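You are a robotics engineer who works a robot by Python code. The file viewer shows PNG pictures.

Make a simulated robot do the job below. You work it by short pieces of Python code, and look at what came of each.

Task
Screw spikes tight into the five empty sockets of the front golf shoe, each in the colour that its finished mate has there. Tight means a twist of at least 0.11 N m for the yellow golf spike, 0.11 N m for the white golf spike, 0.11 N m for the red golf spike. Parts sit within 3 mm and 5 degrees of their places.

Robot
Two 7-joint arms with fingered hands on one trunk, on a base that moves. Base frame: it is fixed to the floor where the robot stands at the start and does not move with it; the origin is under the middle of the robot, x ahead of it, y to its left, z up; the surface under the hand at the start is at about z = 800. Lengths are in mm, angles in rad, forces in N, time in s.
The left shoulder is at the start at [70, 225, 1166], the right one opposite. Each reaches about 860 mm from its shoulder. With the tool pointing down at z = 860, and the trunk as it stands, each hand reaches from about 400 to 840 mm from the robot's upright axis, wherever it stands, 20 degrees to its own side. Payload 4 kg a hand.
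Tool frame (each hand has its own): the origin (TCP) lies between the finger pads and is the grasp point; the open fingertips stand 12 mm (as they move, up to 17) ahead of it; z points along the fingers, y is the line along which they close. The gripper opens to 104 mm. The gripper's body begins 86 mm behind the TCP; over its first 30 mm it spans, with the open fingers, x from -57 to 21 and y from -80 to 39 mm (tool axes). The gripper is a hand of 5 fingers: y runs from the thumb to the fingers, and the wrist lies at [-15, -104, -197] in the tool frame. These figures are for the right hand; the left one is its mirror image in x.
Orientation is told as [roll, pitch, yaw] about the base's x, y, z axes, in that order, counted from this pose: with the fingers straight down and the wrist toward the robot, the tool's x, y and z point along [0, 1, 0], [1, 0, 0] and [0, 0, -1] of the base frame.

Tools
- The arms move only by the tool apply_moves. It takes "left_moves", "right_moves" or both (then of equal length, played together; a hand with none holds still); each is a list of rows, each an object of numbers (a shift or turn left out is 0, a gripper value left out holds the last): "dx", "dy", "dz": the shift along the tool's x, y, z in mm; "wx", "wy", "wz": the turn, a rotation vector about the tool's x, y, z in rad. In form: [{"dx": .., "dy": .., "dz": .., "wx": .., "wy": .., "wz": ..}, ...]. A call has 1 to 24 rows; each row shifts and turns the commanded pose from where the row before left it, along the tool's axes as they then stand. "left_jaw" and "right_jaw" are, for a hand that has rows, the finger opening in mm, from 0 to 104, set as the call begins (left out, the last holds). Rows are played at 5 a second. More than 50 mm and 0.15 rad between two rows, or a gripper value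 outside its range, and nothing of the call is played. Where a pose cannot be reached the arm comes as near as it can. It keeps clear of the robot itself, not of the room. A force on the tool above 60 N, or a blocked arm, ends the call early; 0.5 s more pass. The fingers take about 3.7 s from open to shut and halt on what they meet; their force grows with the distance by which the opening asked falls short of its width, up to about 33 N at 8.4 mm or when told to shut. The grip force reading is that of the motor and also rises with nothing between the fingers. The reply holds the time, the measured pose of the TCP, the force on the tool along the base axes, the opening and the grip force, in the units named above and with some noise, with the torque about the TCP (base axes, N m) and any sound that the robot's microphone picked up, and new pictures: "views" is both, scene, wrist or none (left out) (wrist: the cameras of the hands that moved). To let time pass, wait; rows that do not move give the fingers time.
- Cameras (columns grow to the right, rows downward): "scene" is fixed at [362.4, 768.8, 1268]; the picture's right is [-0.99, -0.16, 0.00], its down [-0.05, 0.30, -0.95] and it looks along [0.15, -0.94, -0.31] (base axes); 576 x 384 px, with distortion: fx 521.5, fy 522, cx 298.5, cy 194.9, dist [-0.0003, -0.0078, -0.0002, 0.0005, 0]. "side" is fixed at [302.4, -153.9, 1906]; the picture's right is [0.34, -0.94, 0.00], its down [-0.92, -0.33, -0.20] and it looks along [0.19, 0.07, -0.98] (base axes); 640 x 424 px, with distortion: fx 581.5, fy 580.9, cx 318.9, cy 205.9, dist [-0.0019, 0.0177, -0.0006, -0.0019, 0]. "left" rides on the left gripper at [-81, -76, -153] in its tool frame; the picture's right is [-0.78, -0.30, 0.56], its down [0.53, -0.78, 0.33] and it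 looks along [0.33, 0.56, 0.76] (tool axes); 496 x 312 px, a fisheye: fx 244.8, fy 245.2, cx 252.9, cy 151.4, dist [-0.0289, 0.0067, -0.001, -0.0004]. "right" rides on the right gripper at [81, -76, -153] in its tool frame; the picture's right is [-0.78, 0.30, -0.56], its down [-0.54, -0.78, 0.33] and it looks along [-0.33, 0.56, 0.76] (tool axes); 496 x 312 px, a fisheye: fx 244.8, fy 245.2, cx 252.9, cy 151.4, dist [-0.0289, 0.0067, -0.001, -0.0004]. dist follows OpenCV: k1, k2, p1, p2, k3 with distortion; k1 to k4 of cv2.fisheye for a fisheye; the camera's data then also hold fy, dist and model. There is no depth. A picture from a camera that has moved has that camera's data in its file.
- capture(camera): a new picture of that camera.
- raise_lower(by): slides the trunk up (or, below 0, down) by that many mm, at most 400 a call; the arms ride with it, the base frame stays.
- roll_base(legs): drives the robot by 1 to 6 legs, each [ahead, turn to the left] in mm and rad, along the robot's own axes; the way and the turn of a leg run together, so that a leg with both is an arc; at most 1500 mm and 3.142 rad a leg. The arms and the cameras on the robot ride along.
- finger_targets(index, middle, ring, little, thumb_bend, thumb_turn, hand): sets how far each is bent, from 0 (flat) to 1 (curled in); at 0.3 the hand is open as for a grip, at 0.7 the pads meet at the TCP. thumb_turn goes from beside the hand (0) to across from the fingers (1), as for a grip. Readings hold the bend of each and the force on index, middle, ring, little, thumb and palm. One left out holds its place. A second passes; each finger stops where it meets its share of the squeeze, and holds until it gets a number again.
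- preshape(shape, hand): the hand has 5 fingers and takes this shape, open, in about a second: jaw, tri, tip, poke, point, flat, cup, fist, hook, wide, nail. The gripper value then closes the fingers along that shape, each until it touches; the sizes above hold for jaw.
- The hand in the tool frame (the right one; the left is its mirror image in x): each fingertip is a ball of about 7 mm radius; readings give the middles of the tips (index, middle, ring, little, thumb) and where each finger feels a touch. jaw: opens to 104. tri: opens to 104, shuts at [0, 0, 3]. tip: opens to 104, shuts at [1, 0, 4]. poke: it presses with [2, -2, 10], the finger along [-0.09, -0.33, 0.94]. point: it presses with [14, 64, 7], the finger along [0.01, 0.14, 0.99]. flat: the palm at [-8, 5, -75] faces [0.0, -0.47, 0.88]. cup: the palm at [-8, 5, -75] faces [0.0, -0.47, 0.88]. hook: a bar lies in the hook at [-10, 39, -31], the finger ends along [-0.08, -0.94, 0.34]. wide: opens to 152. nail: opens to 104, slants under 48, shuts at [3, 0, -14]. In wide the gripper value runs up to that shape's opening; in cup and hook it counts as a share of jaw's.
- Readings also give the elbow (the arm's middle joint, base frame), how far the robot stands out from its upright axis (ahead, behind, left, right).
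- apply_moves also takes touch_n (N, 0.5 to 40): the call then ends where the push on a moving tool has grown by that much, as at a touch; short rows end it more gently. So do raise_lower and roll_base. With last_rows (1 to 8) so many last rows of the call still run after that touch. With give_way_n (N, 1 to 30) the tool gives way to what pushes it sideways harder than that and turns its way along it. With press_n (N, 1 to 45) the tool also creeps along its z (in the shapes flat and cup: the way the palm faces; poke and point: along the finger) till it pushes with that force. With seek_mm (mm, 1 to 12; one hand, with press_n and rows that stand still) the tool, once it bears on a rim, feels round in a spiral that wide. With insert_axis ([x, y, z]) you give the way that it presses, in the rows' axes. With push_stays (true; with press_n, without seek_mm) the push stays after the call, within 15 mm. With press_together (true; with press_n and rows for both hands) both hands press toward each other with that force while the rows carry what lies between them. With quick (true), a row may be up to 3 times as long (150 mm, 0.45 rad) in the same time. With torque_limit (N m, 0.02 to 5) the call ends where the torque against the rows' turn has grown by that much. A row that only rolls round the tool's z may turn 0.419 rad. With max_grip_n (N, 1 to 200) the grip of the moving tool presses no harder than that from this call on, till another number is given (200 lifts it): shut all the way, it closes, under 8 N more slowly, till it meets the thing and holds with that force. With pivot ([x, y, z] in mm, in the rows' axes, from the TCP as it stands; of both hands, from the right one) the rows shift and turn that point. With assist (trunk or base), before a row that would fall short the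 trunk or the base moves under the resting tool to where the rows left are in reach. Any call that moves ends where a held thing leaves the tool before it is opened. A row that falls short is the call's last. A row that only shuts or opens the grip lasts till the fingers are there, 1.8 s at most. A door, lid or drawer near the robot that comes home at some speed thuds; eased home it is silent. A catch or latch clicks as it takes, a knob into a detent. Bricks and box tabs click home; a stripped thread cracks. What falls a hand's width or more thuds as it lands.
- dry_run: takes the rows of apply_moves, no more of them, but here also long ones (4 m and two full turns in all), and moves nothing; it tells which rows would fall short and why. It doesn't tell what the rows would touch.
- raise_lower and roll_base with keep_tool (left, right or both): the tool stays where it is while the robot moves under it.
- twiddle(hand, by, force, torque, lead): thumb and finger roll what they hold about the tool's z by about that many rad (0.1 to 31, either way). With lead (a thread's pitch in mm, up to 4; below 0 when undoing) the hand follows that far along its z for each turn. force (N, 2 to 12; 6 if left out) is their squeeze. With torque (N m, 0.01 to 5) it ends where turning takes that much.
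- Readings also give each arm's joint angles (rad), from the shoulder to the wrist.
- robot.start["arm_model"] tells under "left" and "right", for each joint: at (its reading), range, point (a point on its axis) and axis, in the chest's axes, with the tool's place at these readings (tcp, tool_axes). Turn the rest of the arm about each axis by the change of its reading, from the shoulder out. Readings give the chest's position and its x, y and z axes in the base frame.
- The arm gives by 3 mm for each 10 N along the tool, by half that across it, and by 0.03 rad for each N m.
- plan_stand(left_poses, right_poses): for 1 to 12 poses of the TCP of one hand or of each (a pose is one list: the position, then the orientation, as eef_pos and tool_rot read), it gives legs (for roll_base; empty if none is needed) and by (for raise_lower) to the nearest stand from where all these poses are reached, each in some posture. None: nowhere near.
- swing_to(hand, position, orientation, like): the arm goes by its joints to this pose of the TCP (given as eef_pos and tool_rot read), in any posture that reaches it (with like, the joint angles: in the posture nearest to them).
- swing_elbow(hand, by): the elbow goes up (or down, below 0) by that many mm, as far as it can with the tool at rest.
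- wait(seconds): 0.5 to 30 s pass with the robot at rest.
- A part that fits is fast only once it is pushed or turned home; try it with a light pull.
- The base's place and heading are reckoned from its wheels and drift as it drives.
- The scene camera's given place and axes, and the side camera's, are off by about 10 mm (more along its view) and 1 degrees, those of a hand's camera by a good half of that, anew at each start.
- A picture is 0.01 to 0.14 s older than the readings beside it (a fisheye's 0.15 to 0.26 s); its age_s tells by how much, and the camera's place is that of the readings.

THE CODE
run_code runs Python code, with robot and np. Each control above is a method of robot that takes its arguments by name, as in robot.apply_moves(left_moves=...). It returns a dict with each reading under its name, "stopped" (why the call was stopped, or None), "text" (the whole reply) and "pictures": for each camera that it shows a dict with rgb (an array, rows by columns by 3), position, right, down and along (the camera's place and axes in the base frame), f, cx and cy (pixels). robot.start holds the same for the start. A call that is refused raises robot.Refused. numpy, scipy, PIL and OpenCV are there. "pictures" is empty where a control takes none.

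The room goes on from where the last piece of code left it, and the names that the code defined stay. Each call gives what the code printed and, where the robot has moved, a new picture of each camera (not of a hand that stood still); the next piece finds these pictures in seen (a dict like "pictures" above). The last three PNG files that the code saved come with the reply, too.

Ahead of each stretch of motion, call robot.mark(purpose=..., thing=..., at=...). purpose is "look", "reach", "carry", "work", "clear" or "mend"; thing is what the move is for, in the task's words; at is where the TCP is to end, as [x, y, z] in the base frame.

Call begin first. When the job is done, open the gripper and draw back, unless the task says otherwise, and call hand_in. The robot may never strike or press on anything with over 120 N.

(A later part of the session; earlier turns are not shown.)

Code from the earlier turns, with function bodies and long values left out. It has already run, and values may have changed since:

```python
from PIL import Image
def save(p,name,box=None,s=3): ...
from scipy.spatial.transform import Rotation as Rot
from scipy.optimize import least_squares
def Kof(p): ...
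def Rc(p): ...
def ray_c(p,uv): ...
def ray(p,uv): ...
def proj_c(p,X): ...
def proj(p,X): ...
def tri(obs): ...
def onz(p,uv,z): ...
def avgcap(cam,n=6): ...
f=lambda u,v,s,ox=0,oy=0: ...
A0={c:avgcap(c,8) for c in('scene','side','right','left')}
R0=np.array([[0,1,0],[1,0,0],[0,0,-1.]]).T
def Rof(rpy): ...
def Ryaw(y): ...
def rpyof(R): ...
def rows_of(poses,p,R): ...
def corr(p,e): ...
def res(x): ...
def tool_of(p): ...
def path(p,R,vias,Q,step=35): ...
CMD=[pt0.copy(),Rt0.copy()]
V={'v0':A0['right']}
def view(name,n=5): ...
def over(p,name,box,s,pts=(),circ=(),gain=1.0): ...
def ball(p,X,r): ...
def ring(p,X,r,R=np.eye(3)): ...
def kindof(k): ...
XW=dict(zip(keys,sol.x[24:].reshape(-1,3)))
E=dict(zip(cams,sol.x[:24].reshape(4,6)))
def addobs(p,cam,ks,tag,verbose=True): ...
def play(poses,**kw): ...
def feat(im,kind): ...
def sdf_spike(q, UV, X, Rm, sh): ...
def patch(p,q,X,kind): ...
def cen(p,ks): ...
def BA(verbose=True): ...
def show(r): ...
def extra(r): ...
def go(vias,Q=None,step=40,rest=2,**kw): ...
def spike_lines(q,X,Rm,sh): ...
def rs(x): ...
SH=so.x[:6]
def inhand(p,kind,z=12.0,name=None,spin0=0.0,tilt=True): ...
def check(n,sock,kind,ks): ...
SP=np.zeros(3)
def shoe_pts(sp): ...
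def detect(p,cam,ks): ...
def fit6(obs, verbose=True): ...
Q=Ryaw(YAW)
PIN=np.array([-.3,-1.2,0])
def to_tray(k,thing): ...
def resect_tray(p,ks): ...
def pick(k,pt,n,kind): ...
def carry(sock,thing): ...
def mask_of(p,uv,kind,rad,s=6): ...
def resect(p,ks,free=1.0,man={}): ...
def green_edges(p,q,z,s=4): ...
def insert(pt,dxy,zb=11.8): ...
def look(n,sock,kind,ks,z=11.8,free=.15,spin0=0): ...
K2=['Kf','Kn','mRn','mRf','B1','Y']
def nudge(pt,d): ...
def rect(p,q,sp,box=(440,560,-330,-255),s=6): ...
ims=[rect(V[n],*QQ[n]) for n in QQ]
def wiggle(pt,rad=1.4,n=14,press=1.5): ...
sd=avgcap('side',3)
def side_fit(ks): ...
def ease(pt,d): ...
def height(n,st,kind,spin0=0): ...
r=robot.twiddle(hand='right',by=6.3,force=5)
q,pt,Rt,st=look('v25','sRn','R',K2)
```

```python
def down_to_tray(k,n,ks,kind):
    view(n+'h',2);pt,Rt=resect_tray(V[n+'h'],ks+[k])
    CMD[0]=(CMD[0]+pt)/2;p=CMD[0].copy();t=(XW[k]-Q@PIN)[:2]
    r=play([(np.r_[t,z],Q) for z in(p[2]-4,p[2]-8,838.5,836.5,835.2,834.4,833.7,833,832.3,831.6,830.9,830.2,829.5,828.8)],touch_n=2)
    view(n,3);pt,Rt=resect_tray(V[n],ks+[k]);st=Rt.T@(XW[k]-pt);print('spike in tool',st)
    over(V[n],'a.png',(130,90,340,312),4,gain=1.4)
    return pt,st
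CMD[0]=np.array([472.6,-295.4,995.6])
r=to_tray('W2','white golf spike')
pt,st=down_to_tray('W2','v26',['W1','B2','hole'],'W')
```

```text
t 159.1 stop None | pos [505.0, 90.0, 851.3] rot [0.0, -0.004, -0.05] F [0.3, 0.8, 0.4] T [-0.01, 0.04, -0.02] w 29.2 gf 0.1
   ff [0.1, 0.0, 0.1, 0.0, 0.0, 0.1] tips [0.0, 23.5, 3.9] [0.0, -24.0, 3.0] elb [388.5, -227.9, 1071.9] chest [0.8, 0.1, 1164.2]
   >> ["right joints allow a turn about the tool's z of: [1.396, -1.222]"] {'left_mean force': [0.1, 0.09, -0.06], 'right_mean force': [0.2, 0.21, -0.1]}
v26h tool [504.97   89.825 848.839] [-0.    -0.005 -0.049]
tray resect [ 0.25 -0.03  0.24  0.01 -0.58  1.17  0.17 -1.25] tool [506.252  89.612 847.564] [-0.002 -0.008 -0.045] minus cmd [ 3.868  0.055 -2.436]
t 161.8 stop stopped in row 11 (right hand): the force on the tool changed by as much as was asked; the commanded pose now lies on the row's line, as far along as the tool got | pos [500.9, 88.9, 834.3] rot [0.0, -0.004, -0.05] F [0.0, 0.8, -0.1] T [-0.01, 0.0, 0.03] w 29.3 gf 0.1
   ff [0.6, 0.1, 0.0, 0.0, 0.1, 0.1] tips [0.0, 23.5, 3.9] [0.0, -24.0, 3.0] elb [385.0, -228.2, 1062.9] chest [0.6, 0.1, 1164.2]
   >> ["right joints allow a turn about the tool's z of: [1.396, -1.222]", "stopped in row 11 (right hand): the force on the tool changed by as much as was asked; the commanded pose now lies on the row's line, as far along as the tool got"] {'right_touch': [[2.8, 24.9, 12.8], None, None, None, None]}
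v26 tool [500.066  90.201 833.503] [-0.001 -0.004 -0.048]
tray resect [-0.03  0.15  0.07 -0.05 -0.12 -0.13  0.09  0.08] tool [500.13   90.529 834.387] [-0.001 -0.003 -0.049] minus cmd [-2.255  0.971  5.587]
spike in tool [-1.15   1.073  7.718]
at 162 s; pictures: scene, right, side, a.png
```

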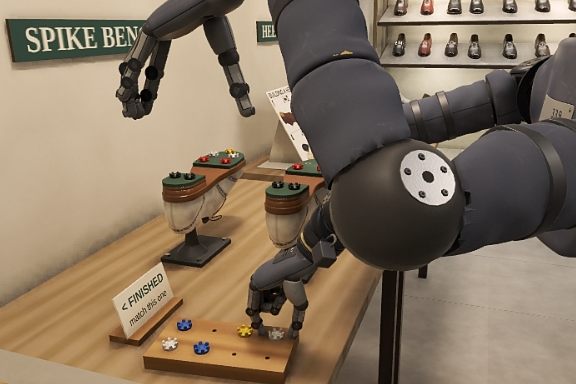

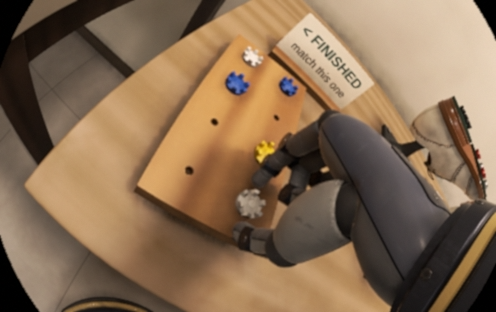

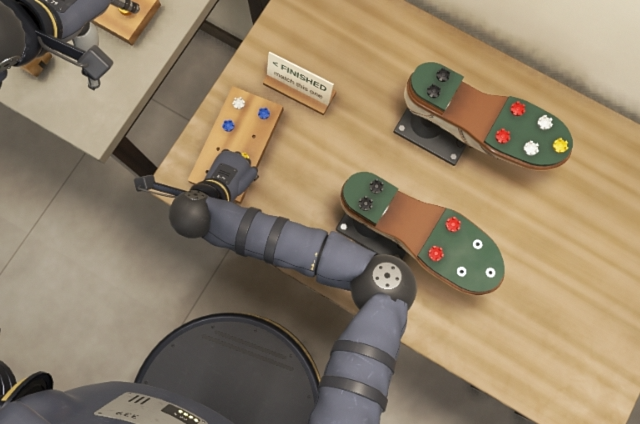

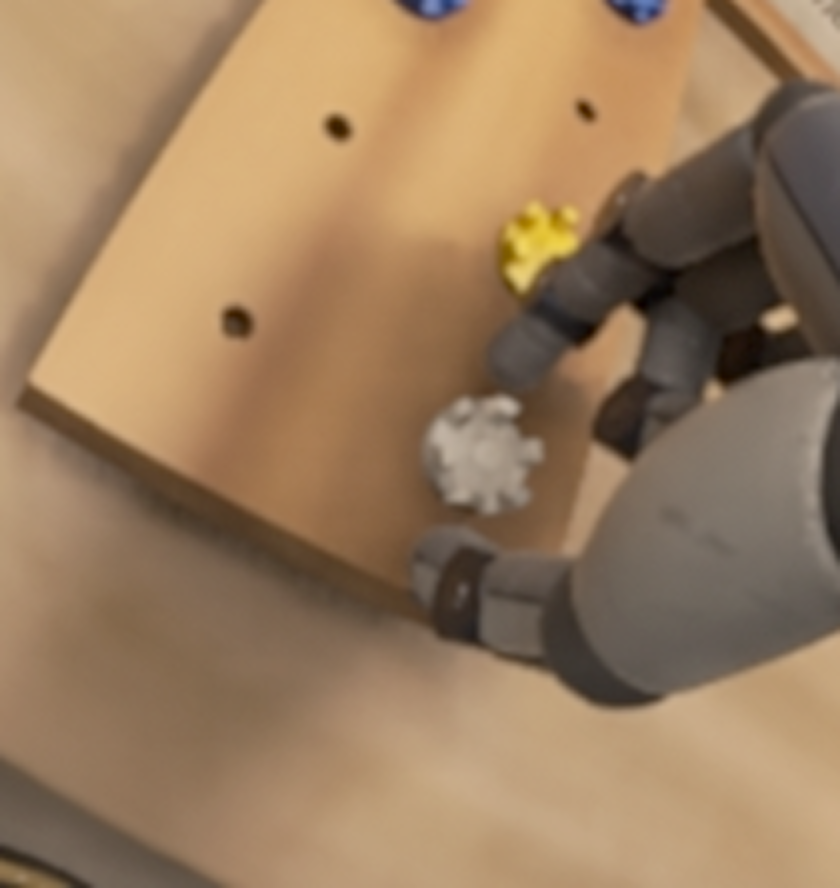

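```python
def feat(im,kind):
    R_,G,B=im.astype(np.float32).clip(1,255).transpose(2,0,1)
    return {'R':(R_-1.35*G)/(R_+40),'B':(B-.5*R_)/(B+60),'W':B/R_,'Y':(G-.4*R_-.8*B)/(R_+40),'w':R_+B,'b':B,'y':(R_-1.3*B)/(R_+40)}[kind]
def close(pt,st,n,kind):
    CMD[0]=pt.copy();t=pt+Q@[st[0]+.3,st[1]+.7,0]
    r=play([(t,Q)]*7,right_jaw=0,max_grip_n=5)
    view(n,3);inhand(V[n],kind,z=pt[2]-XW['hole'][2],tilt=False,name='b.png')
    tc=r.get('right_touch');return tc is not None and tc[0] is not None and tc[4] is not None and min(r['right_finger forces'][0],r['right_finger forces'][4])>2 and tc[0][2]+tc[4][2]<11
ok=close(pt,st,'v27','W');print(ok)
if ok:
    r=carry('sWf','white golf spike')
    q,pt,Rt,st=look('v28','sWf','b',['sWn','Kf','Kn','mRn','mRf'],z=12.2,free=.4)
    over(V['v28'],'c.png',(0,0,400,312),3,gain=1.3)
```

```text
t 163.5 stop None | pos [501.7, 88.5, 834.2] rot [0.0, -0.004, -0.05] F [-0.4, -0.1, 0.2] T [0.02, 0.01, -0.02] w 17.5 gf 3.3
   ff [4.0, 0.1, 0.1, 0.0, 3.3, 0.0] tips [0.0, 16.2, 4.1] [-1.0, -18.0, 3.1] elb [386.6, -229.6, 1066.5] chest [0.5, 0.0, 1164.2]
   >> ["right joints allow a turn about the tool's z of: [1.396, -1.222]"] {'left_mean force': [0.06, 0.11, 0.0], 'right_mean force': [-0.05, -0.17, 0.85], 'right_touch': [[0.5, 12.7, 6.5], None, None, None, [-0.8, -11.9, 3.4]]}
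v27 tool [502.576  89.45  833.836] [-0.    -0.005 -0.05 ]
inhand [-1.563  0.524 -0.031 -0.    -0.   ] cost 29.9 stem tip in tool [-1.563  0.524 17.572]
True
t 168.1 stop None | pos [512.4, -357.3, 1006.8] rot [0.0, -0.002, -0.05] F [-0.1, 1.4, 0.2] T [0.01, 0.01, 0.01] w 17.4 gf 3.0
   ff [3.2, 0.0, 0.0, 0.1, 3.2, 0.1] tips [0.6, 17.1, 4.4] [-1.0, -18.0, 3.1] elb [154.2, -545.1, 1152.2] chest [0.8, 0.0, 1163.8]
   >> ["right joints allow a turn about the tool's z of: [5.585, -0.349]"] {'left_mean force': [-0.19, 0.09, 0.46], 'right_mean force': [0.25, -0.23, -0.02], 'right_touch': [[0.2, 10.4, 3.5], None, None, None, [1.2, -11.8, 2.8]]}
v28 tool [ 510.757 -355.54  1004.418] [-0.    -0.004 -0.049]
resect: res [ 0.05  0.    0.01  0.13 -0.07 -0.17 -0.03  0.09  0.05 -0.04] tool [ 510.274 -356.415 1006.367] [-0.    -0.004 -0.049] minus cmd [-0.55  -0.892 -0.633] shoe [ 1.498  2.572 -0.035]
socket in tool [ 0.585 -1.236 24.106]
inhand [ 2.176 -2.886  0.472 -0.014 -0.107] cost 138.5 stem tip in tool [ 0.791 -2.699 17.125]
inhand [ 1.628 -2.818  0.521 -0.    -0.   ] cost 139.3 stem tip in tool [ 1.627 -2.818 17.2  ]
at 168 s; pictures: scene, right, side, b.png, a.png, c.png
```

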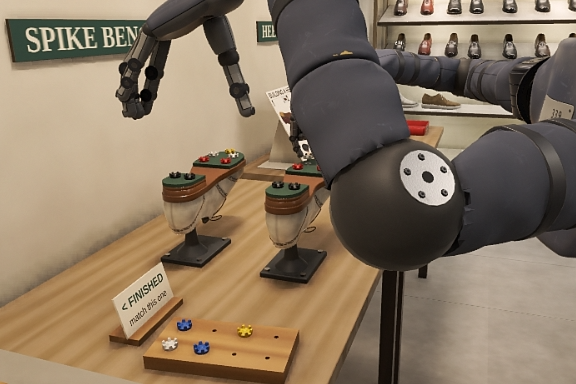

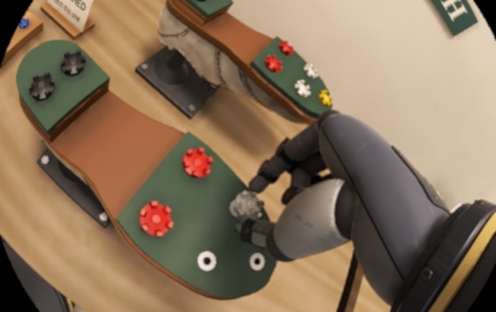

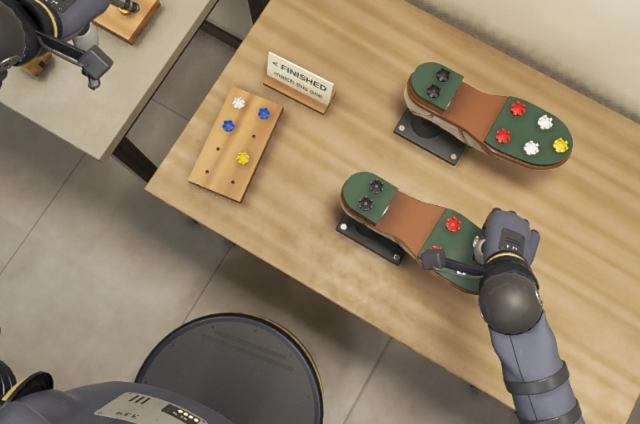

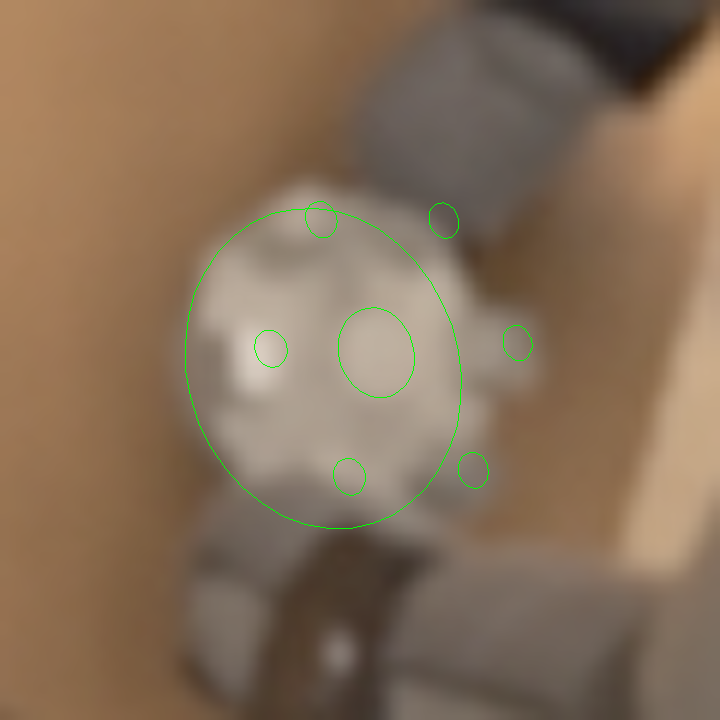

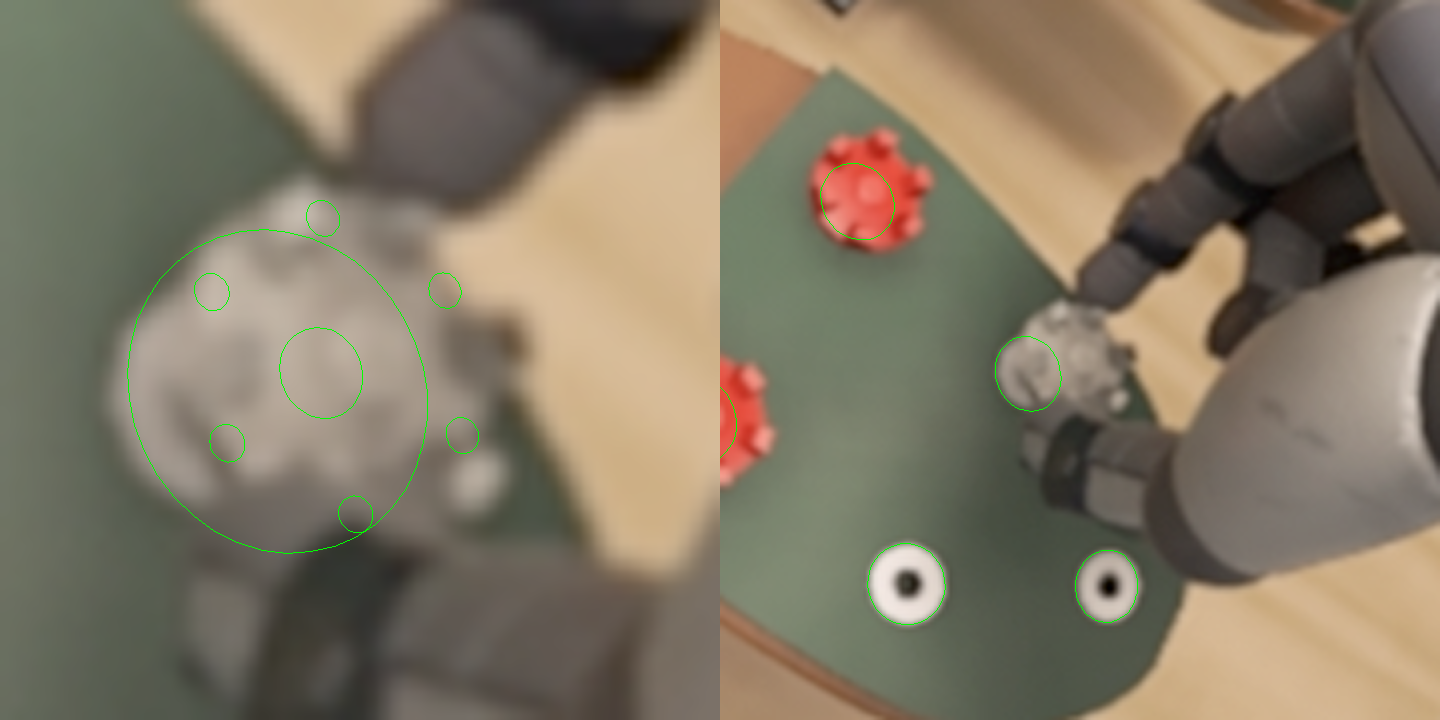

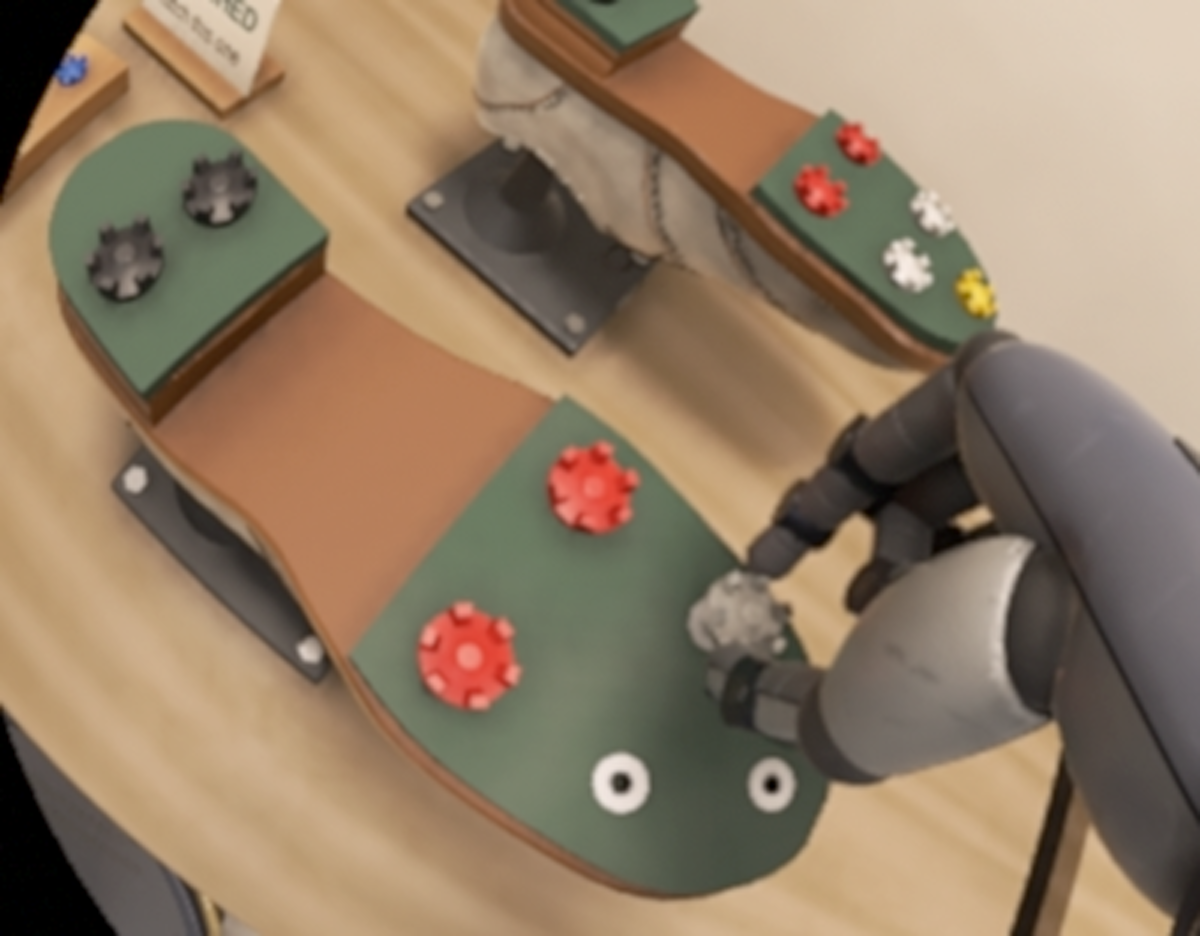

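```python
def near(pt,d):
    CMD[0]=pt.copy();p=pt.copy();d=np.array(d,float)
    return play([(p+Q@(d*a),Q) for a in(.4,.8,1,1,1)])
def mview(n,xy,z=12.2,spin=0,name='b.png',q=None,sock=None):
    p=V[n];q0=corr(p,E['right']);pt,Rt=tool_of(p);Rm=Rt@R0.T@Rot.from_euler('z',spin).as_matrix()
    c=spike_lines(q0,pt+Rt@[xy[0],xy[1],z],Rm,SH)
    if sock:c.append(ring(q,XW[sock],8))
    Image.fromarray(np.hstack([over(p,None,(220,175,280,235),12,gain=1.6),over(p,None,(220,175,280,235),12,circ=c,gain=1.6)])).save(name)
K3=['sWn','sY','Kf','Kn','mRn','mRf']
r=near(pt,(.3,-1.3,4.2))
view('v29',4);q,pt,Rt=resect(V['v29'],K3,.4);st=Rt.T@(XW['sWf']-pt);print(st)
mview('v29',(-.3,-.3),q=q,sock='sWf')
```

```text
t 169.2 stop None | pos [510.8, -355.5, 1001.5] rot [0.0, -0.002, -0.05] F [0.1, -0.1, 0.3] T [0.0, 0.03, -0.01] w 17.4 gf 3.1
   ff [3.2, 0.0, 0.1, 0.1, 3.1, 0.0] tips [0.6, 17.1, 4.4] [-1.0, -18.0, 3.1] elb [156.0, -542.7, 1154.5] chest [0.7, -0.1, 1163.8]
   >> ["right joints allow a turn about the tool's z of: [5.585, -0.349]"] {'left_mean force': [0.18, 0.07, 0.26], 'right_mean force': [0.35, -0.3, 0.34], 'right_touch': [[-0.5, 11.1, 4.6], None, None, None, [0.1, -11.8, 2.5]]}
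v29 tool [ 509.785 -355.189 1001.064] [-0.    -0.003 -0.049]
resect: res [ 0.22  0.05 -0.34 -0.06 -0.04  0.22 -0.02 -0.2  -0.06  0.03  0.32 -0.1 ] tool [ 509.787 -355.101 1002.059] [-0.    -0.004 -0.049] minus cmd [ 0.796  0.949 -0.107] shoe [ 1.644  2.37  -0.035]
[-0.898 -0.478 19.802]
at 169 s; pictures: scene, right, side, b.png
```

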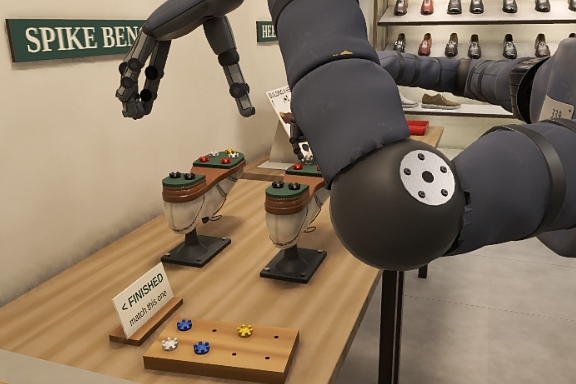

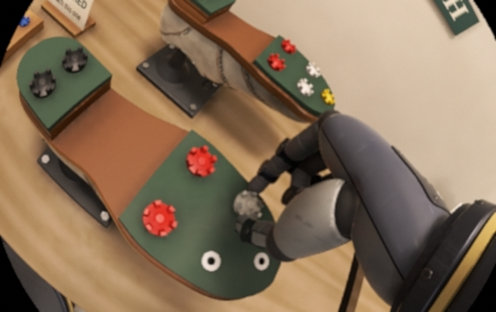

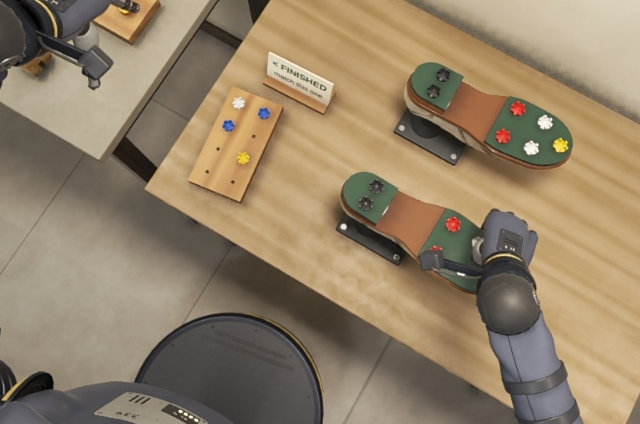

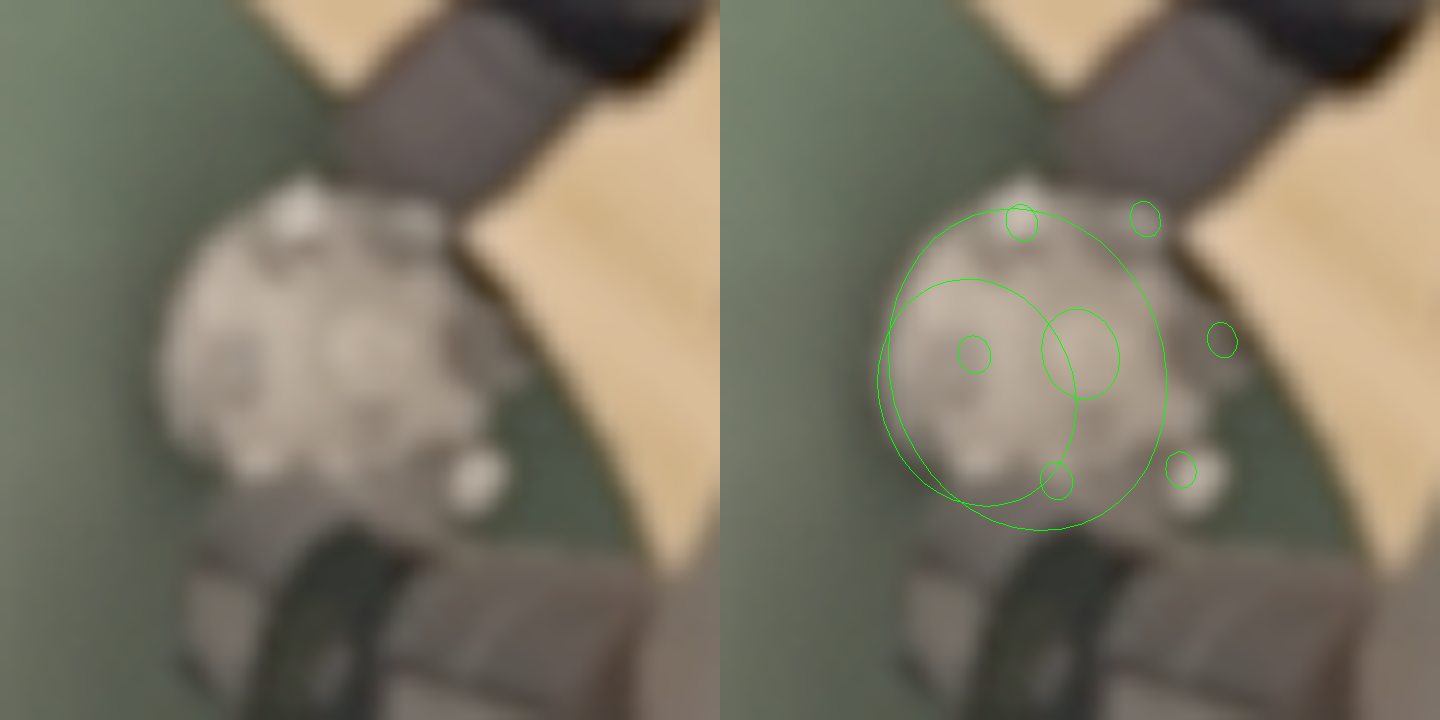

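```python
def letin(pt,dxy):
    CMD[0]=pt.copy();p=pt.copy()
    return play([(p+Q@[dxy[0],dxy[1],z],Q) for z in np.arange(.6,7.3,.6)],touch_n=2)
r=letin(pt,(-.5,-.1))
view('v30',4);q,pt,Rt=resect(V['v30'],K3,.4);st=Rt.T@(XW['sWf']-pt);print(st)
mview('v30',(-.3,-.3),q=q,sock='sWf')
```

```text
t 172.2 stop stopped in row 12 (right hand): the force on the tool changed by as much as was asked; the commanded pose now lies on the row's line, as far along as the tool got | pos [510.0, -356.0, 996.7] rot [0.0, -0.004, -0.05] F [0.1, 0.5, 2.2] T [0.01, -0.02, 0.0] w 17.3 gf 2.8
   ff [3.4, 0.0, 0.0, 0.1, 3.2, 0.1] tips [0.6, 17.1, 4.4] [-1.0, -18.0, 3.1] elb [151.9, -544.6, 1151.4] chest [0.5, -0.1, 1163.8]
   >> ["right joints allow a turn about the tool's z of: [5.585, -0.349]", "stopped in row 12 (right hand): the force on the tool changed by as much as was asked; the commanded pose now lies on the row's line, as far along as the tool got"] {'right_touch': [[0.0, 11.1, 4.0], None, None, None, [-0.9, -10.7, 3.0]]}
v30 tool [ 509.887 -356.237  997.391] [-0.001 -0.003 -0.049]
resect: res [ 0.23  0.07 -0.41 -0.08 -0.04  0.17 -0.01 -0.14 -0.02  0.04  0.14 -0.15] tool [ 510.007 -355.721  997.133] [-0.    -0.004 -0.049] minus cmd [ 0.345 -0.126  2.274] shoe [ 1.786  2.232 -0.035]
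[-0.418 -0.641 14.875]
at 172 s; pictures: scene, right, side, b.png
```

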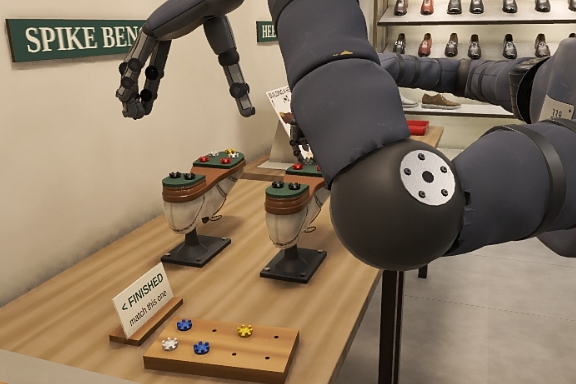

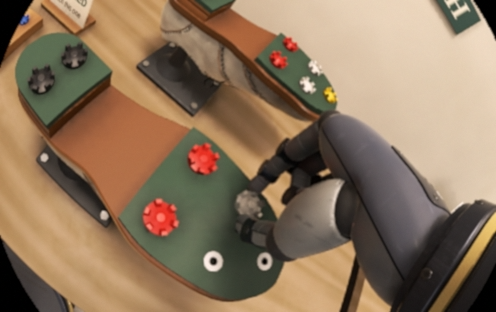

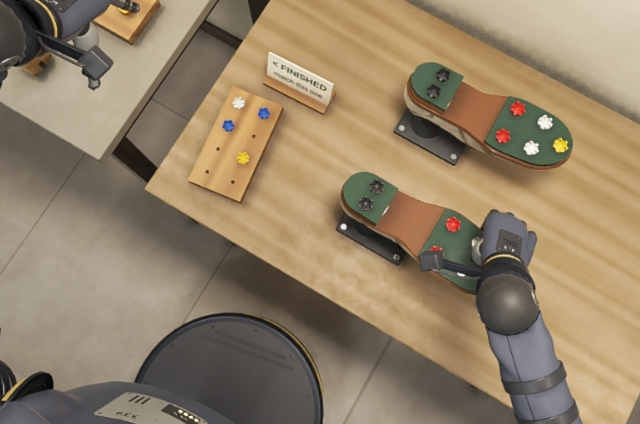

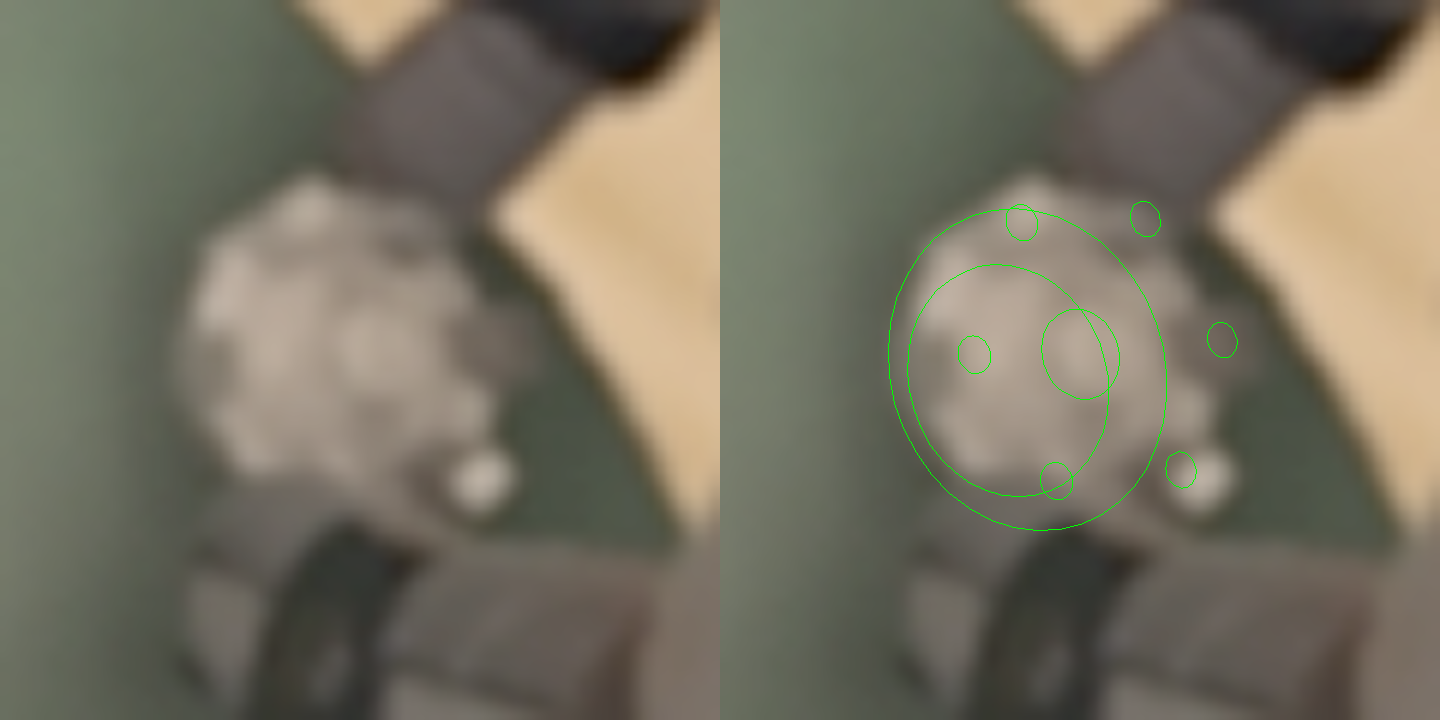

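```python
robot.mark(purpose='work',thing='white golf spike',at=[510.5,-356.,995.3])
r=ease(pt,(-.3,.7,1.0))
view('v31',3);q,pt,Rt=resect(V['v31'],K3,.4);st=Rt.T@(XW['sWf']-pt);print(st)
mview('v31',st,z=st[2]-3.3,name='a.png')
if abs(st[0])<1.3 and abs(st[1]+1.3)<1.5 and 11.5<st[2]<14.5:
    r=robot.twiddle(hand='right',by=6.3,force=5);show(r)
    view('v32',3);q,pt,Rt=resect(V['v32'],K3,.7);st=Rt.T@(XW['sWf']-pt);print(st)
    mview('v32',st,z=st[2]-3.3,name='b.png')
```

```text
t 174.4 stop None | pos [510.4, -357.1, 996.0] rot [0.0, -0.002, -0.05] F [0.1, -1.2, -0.4] T [-0.01, 0.01, 0.01] w 28.7 gf 0.0
   ff [0.1, 0.0, 0.0, 0.0, 0.1, 0.0] tips [0.8, 20.9, 3.8] [0.3, -21.8, 2.9] elb [155.6, -546.1, 1150.3] chest [0.7, -0.1, 1163.8]
   >> ["right joints allow a turn about the tool's z of: [5.585, -0.349]"] {'left_mean force': [0.54, 0.02, -0.24], 'right_mean force': [0.01, -0.18, -0.49]}
v31 tool [ 510.194 -356.456  993.553] [-0.001 -0.004 -0.049]
resect: res [ 0.09  0.65 -0.11 -0.47  0.01  0.11 -0.02 -0.21 -0.1   0.1   0.13 -0.1 ] tool [ 510.607 -356.328  995.515] [-0.    -0.004 -0.049] minus cmd [-0.084 -0.272 -0.618] shoe [ 1.7    2.183 -0.037]
[ 0.12  -1.72  13.252]
t 195.3 stop None | pos [510.7, -357.2, 996.4] rot [0.0, -0.002, -0.05] F [0.0, 0.1, -1.2] T [-0.01, 0.01, 0.04] w 27.3 gf 0.1
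   ff [0.0, 0.0, 0.0, 0.1, 0.0, 0.0] tips [5.2, 20.5, 3.8] [-6.0, -20.8, 3.0] elb [154.9, -541.0, 1150.2] chest [0.7, -0.1, 1163.8]
   >> ['fingers rolled: 6.266', 'strokes: 9'] {'left_mean force': [0.04, 0.03, -0.06], 'right_mean force': [-0.32, 0.45, -0.01]}
v32 tool [ 510.394 -356.566  993.958] [-0.001 -0.004 -0.049]
resect: res [ 0.31  0.11 -0.26 -0.05 -0.02  0.05 -0.01 -0.12 -0.14  0.02  0.12 -0.08] tool [ 510.671 -356.247  995.833] [-0.    -0.004 -0.049] minus cmd [-0.019 -0.191 -0.3  ] shoe [ 1.723  2.688 -0.035]
[ 0.528 -1.466 13.572]
at 195 s; pictures: scene, right, side, a.png, b.png
```

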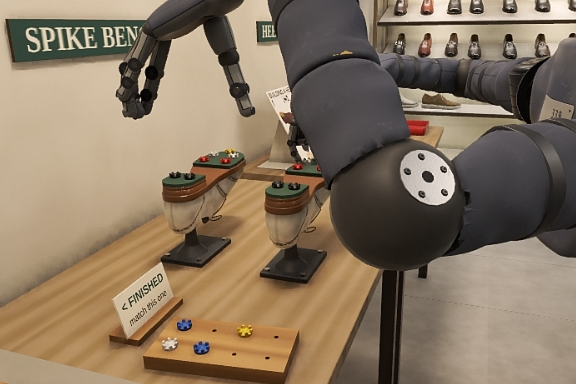

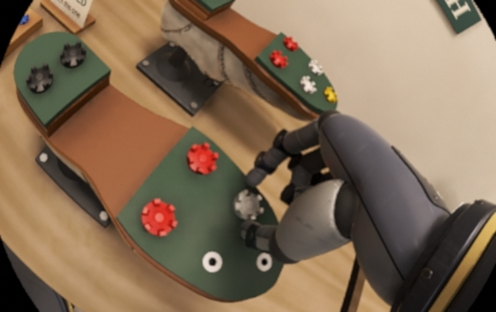

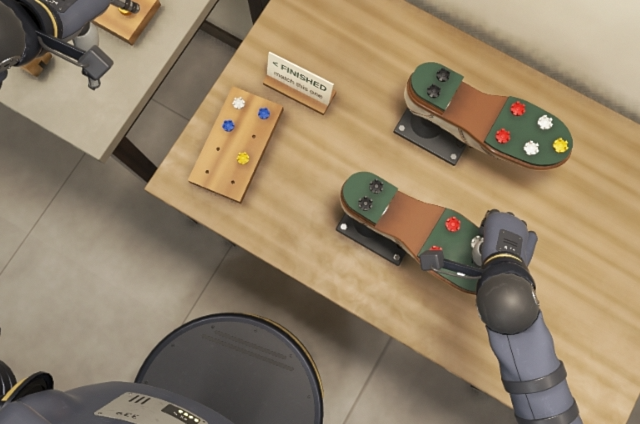

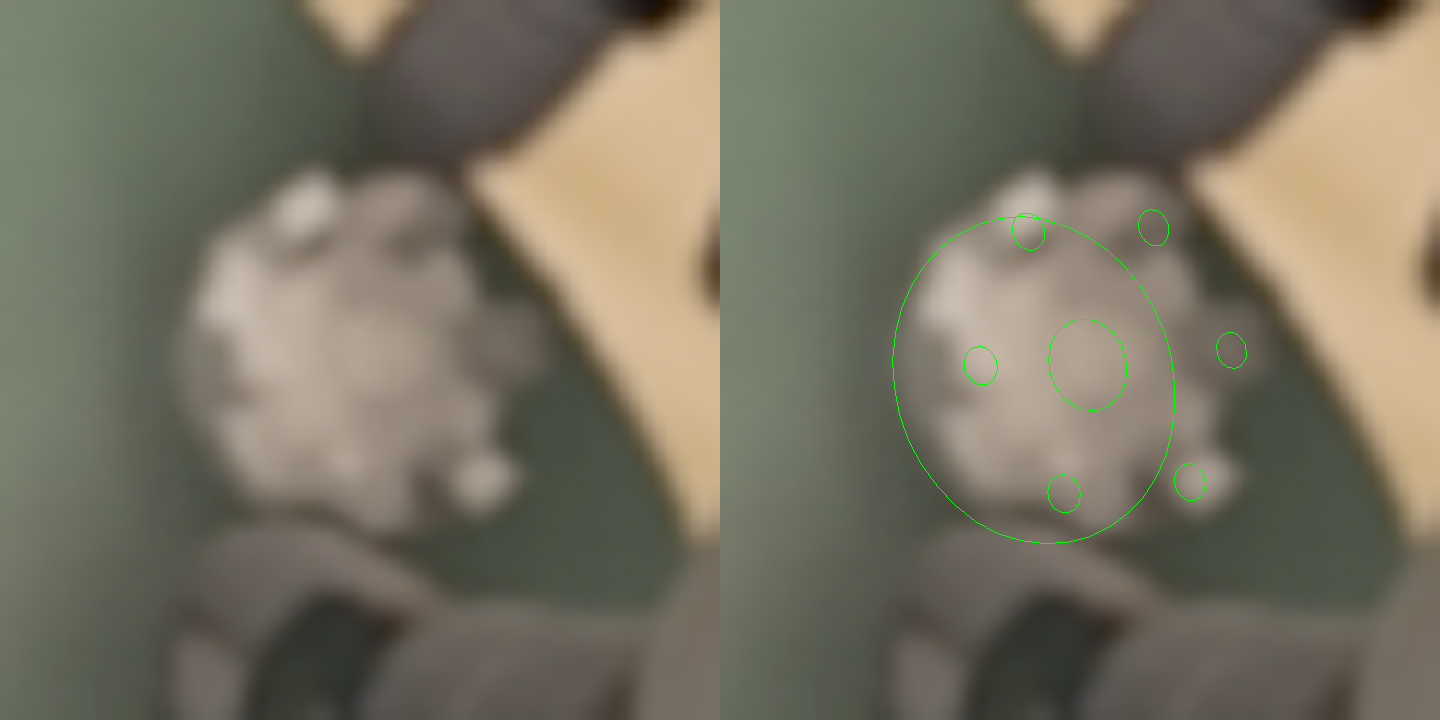

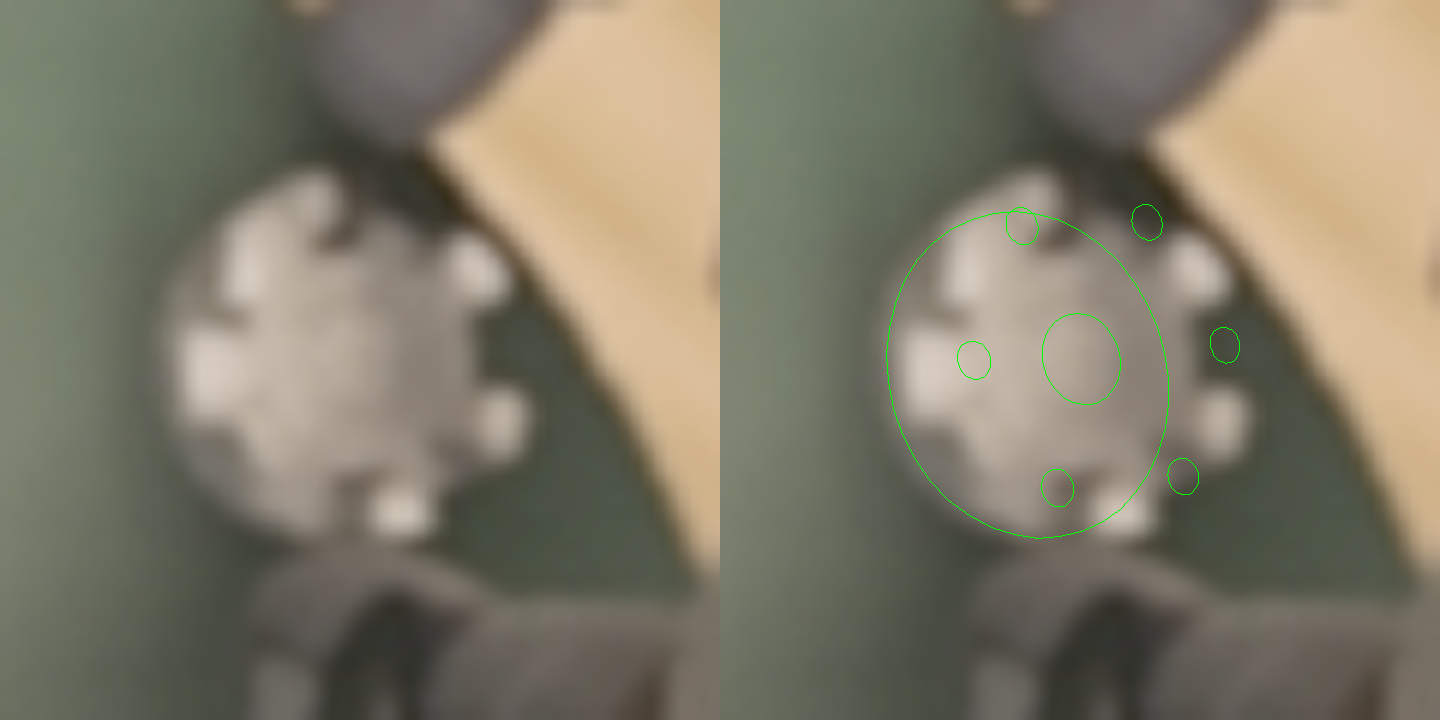

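```python
qs=corr(A0['side'],E['side']);qc=corr(A0['scene'],E['scene'])
for a,b in(((673,129),(90,717)),((835,207),(287,568)),((667,188),(150,877)),((822,265),(335,705))):
    print(tri([(qs,f(*a,2.5)),(qc,f(*b,4,90,120))]))
pt2,Rt2=tool_of(V['v2'])
for uv in((313,295),(333,130),(357,395)):
    o,d=ray(qc,f(*uv,7,140,240));X=o+d*(pt2[1]+3-o[1])/d[1];print('index outline in tool',Rt2.T@(X-pt2))
```

```text
(array([754.805, 105.087, 877.158]), [np.float64(0.188162734523917), np.float64(0.1881627345242321)])
(array([734.354, -33.705, 877.386]), [np.float64(2.3265324157368825), np.float64(2.326532415737235)])
(array([735.364, 108.967, 809.708]), [np.float64(0.6870665718855017), np.float64(0.6870665718856193)])
(array([714.644, -31.62 , 810.383]), [np.float64(0.08461663723143503), np.float64(0.08461663723118835)])
index outline in tool [  5.21   48.237 -33.391]
index outline in tool [  4.819  40.525 -73.355]
index outline in tool [ 4.851 40.034 -9.44 ]
at 195 s; pictures: none, as the robot has not moved
```

```python
def down_to_tray(k,n,ks,kind):
    view(n+'h',2);pt,Rt=resect_tray(V[n+'h'],ks+[k])
    CMD[0]=.8*CMD[0]+.2*pt;p=CMD[0].copy();t=(XW[k]-Q@[-.3,-.7,0])[:2]
    r=play([(np.r_[t,z],Q) for z in(p[2]-4,p[2]-8,838.5,836.5,835.2,834.4,833.7,833,832.3,831.6,830.9,830.2,829.5,828.8)],touch_n=2)
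    view(n,3);pt,Rt=resect_tray(V[n],ks+[k]);st=Rt.T@(XW[k]-pt);print('spike in tool',st)
    over(V[n],'a.png',(130,90,340,312),4,gain=1.4)
    return pt,st
CMD[0]=np.array([510.6,-356.4,995.9])
r=to_tray('W1','white golf spike')
if not r['stopped']: pt,st=down_to_tray('W1','v33',[],'W')
```

```text
t 201.0 stop None | pos [657.3, 133.3, 851.6] rot [0.0, -0.004, -0.05] F [1.1, -1.1, 0.2] T [-0.01, 0.01, 0.0] w 31.2 gf 0.0
   ff [0.0, 0.0, 0.0, 0.0, 0.0, 0.0] tips [0.6, 22.4, 3.9] [-0.4, -22.6, 3.0] elb [381.1, -128.7, 1093.4] chest [0.4, -0.1, 1162.1]
   >> ["right joints allow a turn about the tool's z of: [0.175, -0.698]"] {}
t 201.6 stop None | pos [657.5, 133.5, 851.3] rot [0.0, -0.004, -0.05] F [-0.2, 0.2, -0.2] T [0.0, -0.01, -0.01] w 31.2 gf 0.0
   ff [0.0, 0.0, 0.0, 0.0, 0.0, 0.0] tips [0.6, 22.4, 3.9] [-0.4, -22.6, 3.0] elb [381.1, -128.7, 1093.4] chest [0.4, -0.1, 1162.1]
   >> ["right joints allow a turn about the tool's z of: [0.175, -0.698]"] {'left_mean force': [0.11, 0.04, 0.0], 'right_mean force': [-0.02, -0.28, -0.03]}
v33h tool [657.87  133.763 848.305] [-0.003 -0.004 -0.05 ]
tray resect [-0.   -0.03] tool [661.32  135.605 848.633] [-0.002 -0.004 -0.05 ] minus cmd [ 5.911 -0.637 -1.367]
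t 204.3 stop stopped in row 11 (right hand): the force on the tool changed by as much as was asked; the commanded pose now lies on the row's line, as far along as the tool got | pos [654.2, 136.0, 833.6] rot [0.0, -0.002, -0.05] F [0.0, -0.9, 0.8] T [0.02, 0.04, 0.04] w 32.1 gf 0.1
   ff [0.0, 0.1, 0.0, 0.1, 0.7, 0.0] tips [0.6, 22.4, 3.9] [-0.7, -24.2, 3.4] elb [373.6, -129.1, 1081.9] chest [0.4, 0.0, 1162.1]
   >> ["right joints allow a turn about the tool's z of: [0.175, -0.698]", "stopped in row 11 (right hand): the force on the tool changed by as much as was asked; the commanded pose now lies on the row's line, as far along as the tool got"] {'right_touch': [None, None, None, None, [4.2, -26.6, 12.1]]}
v33 tool [654.153 135.282 834.025] [-0.    -0.003 -0.051]
tray resect [-0.01 -0.01] tool [654.76  136.303 833.729] [ 0.    -0.003 -0.051] minus cmd [-0.15   0.037  4.929]
spike in tool [-0.33  -0.567  7.133]
at 204 s; pictures: scene, right, side, a.png
```

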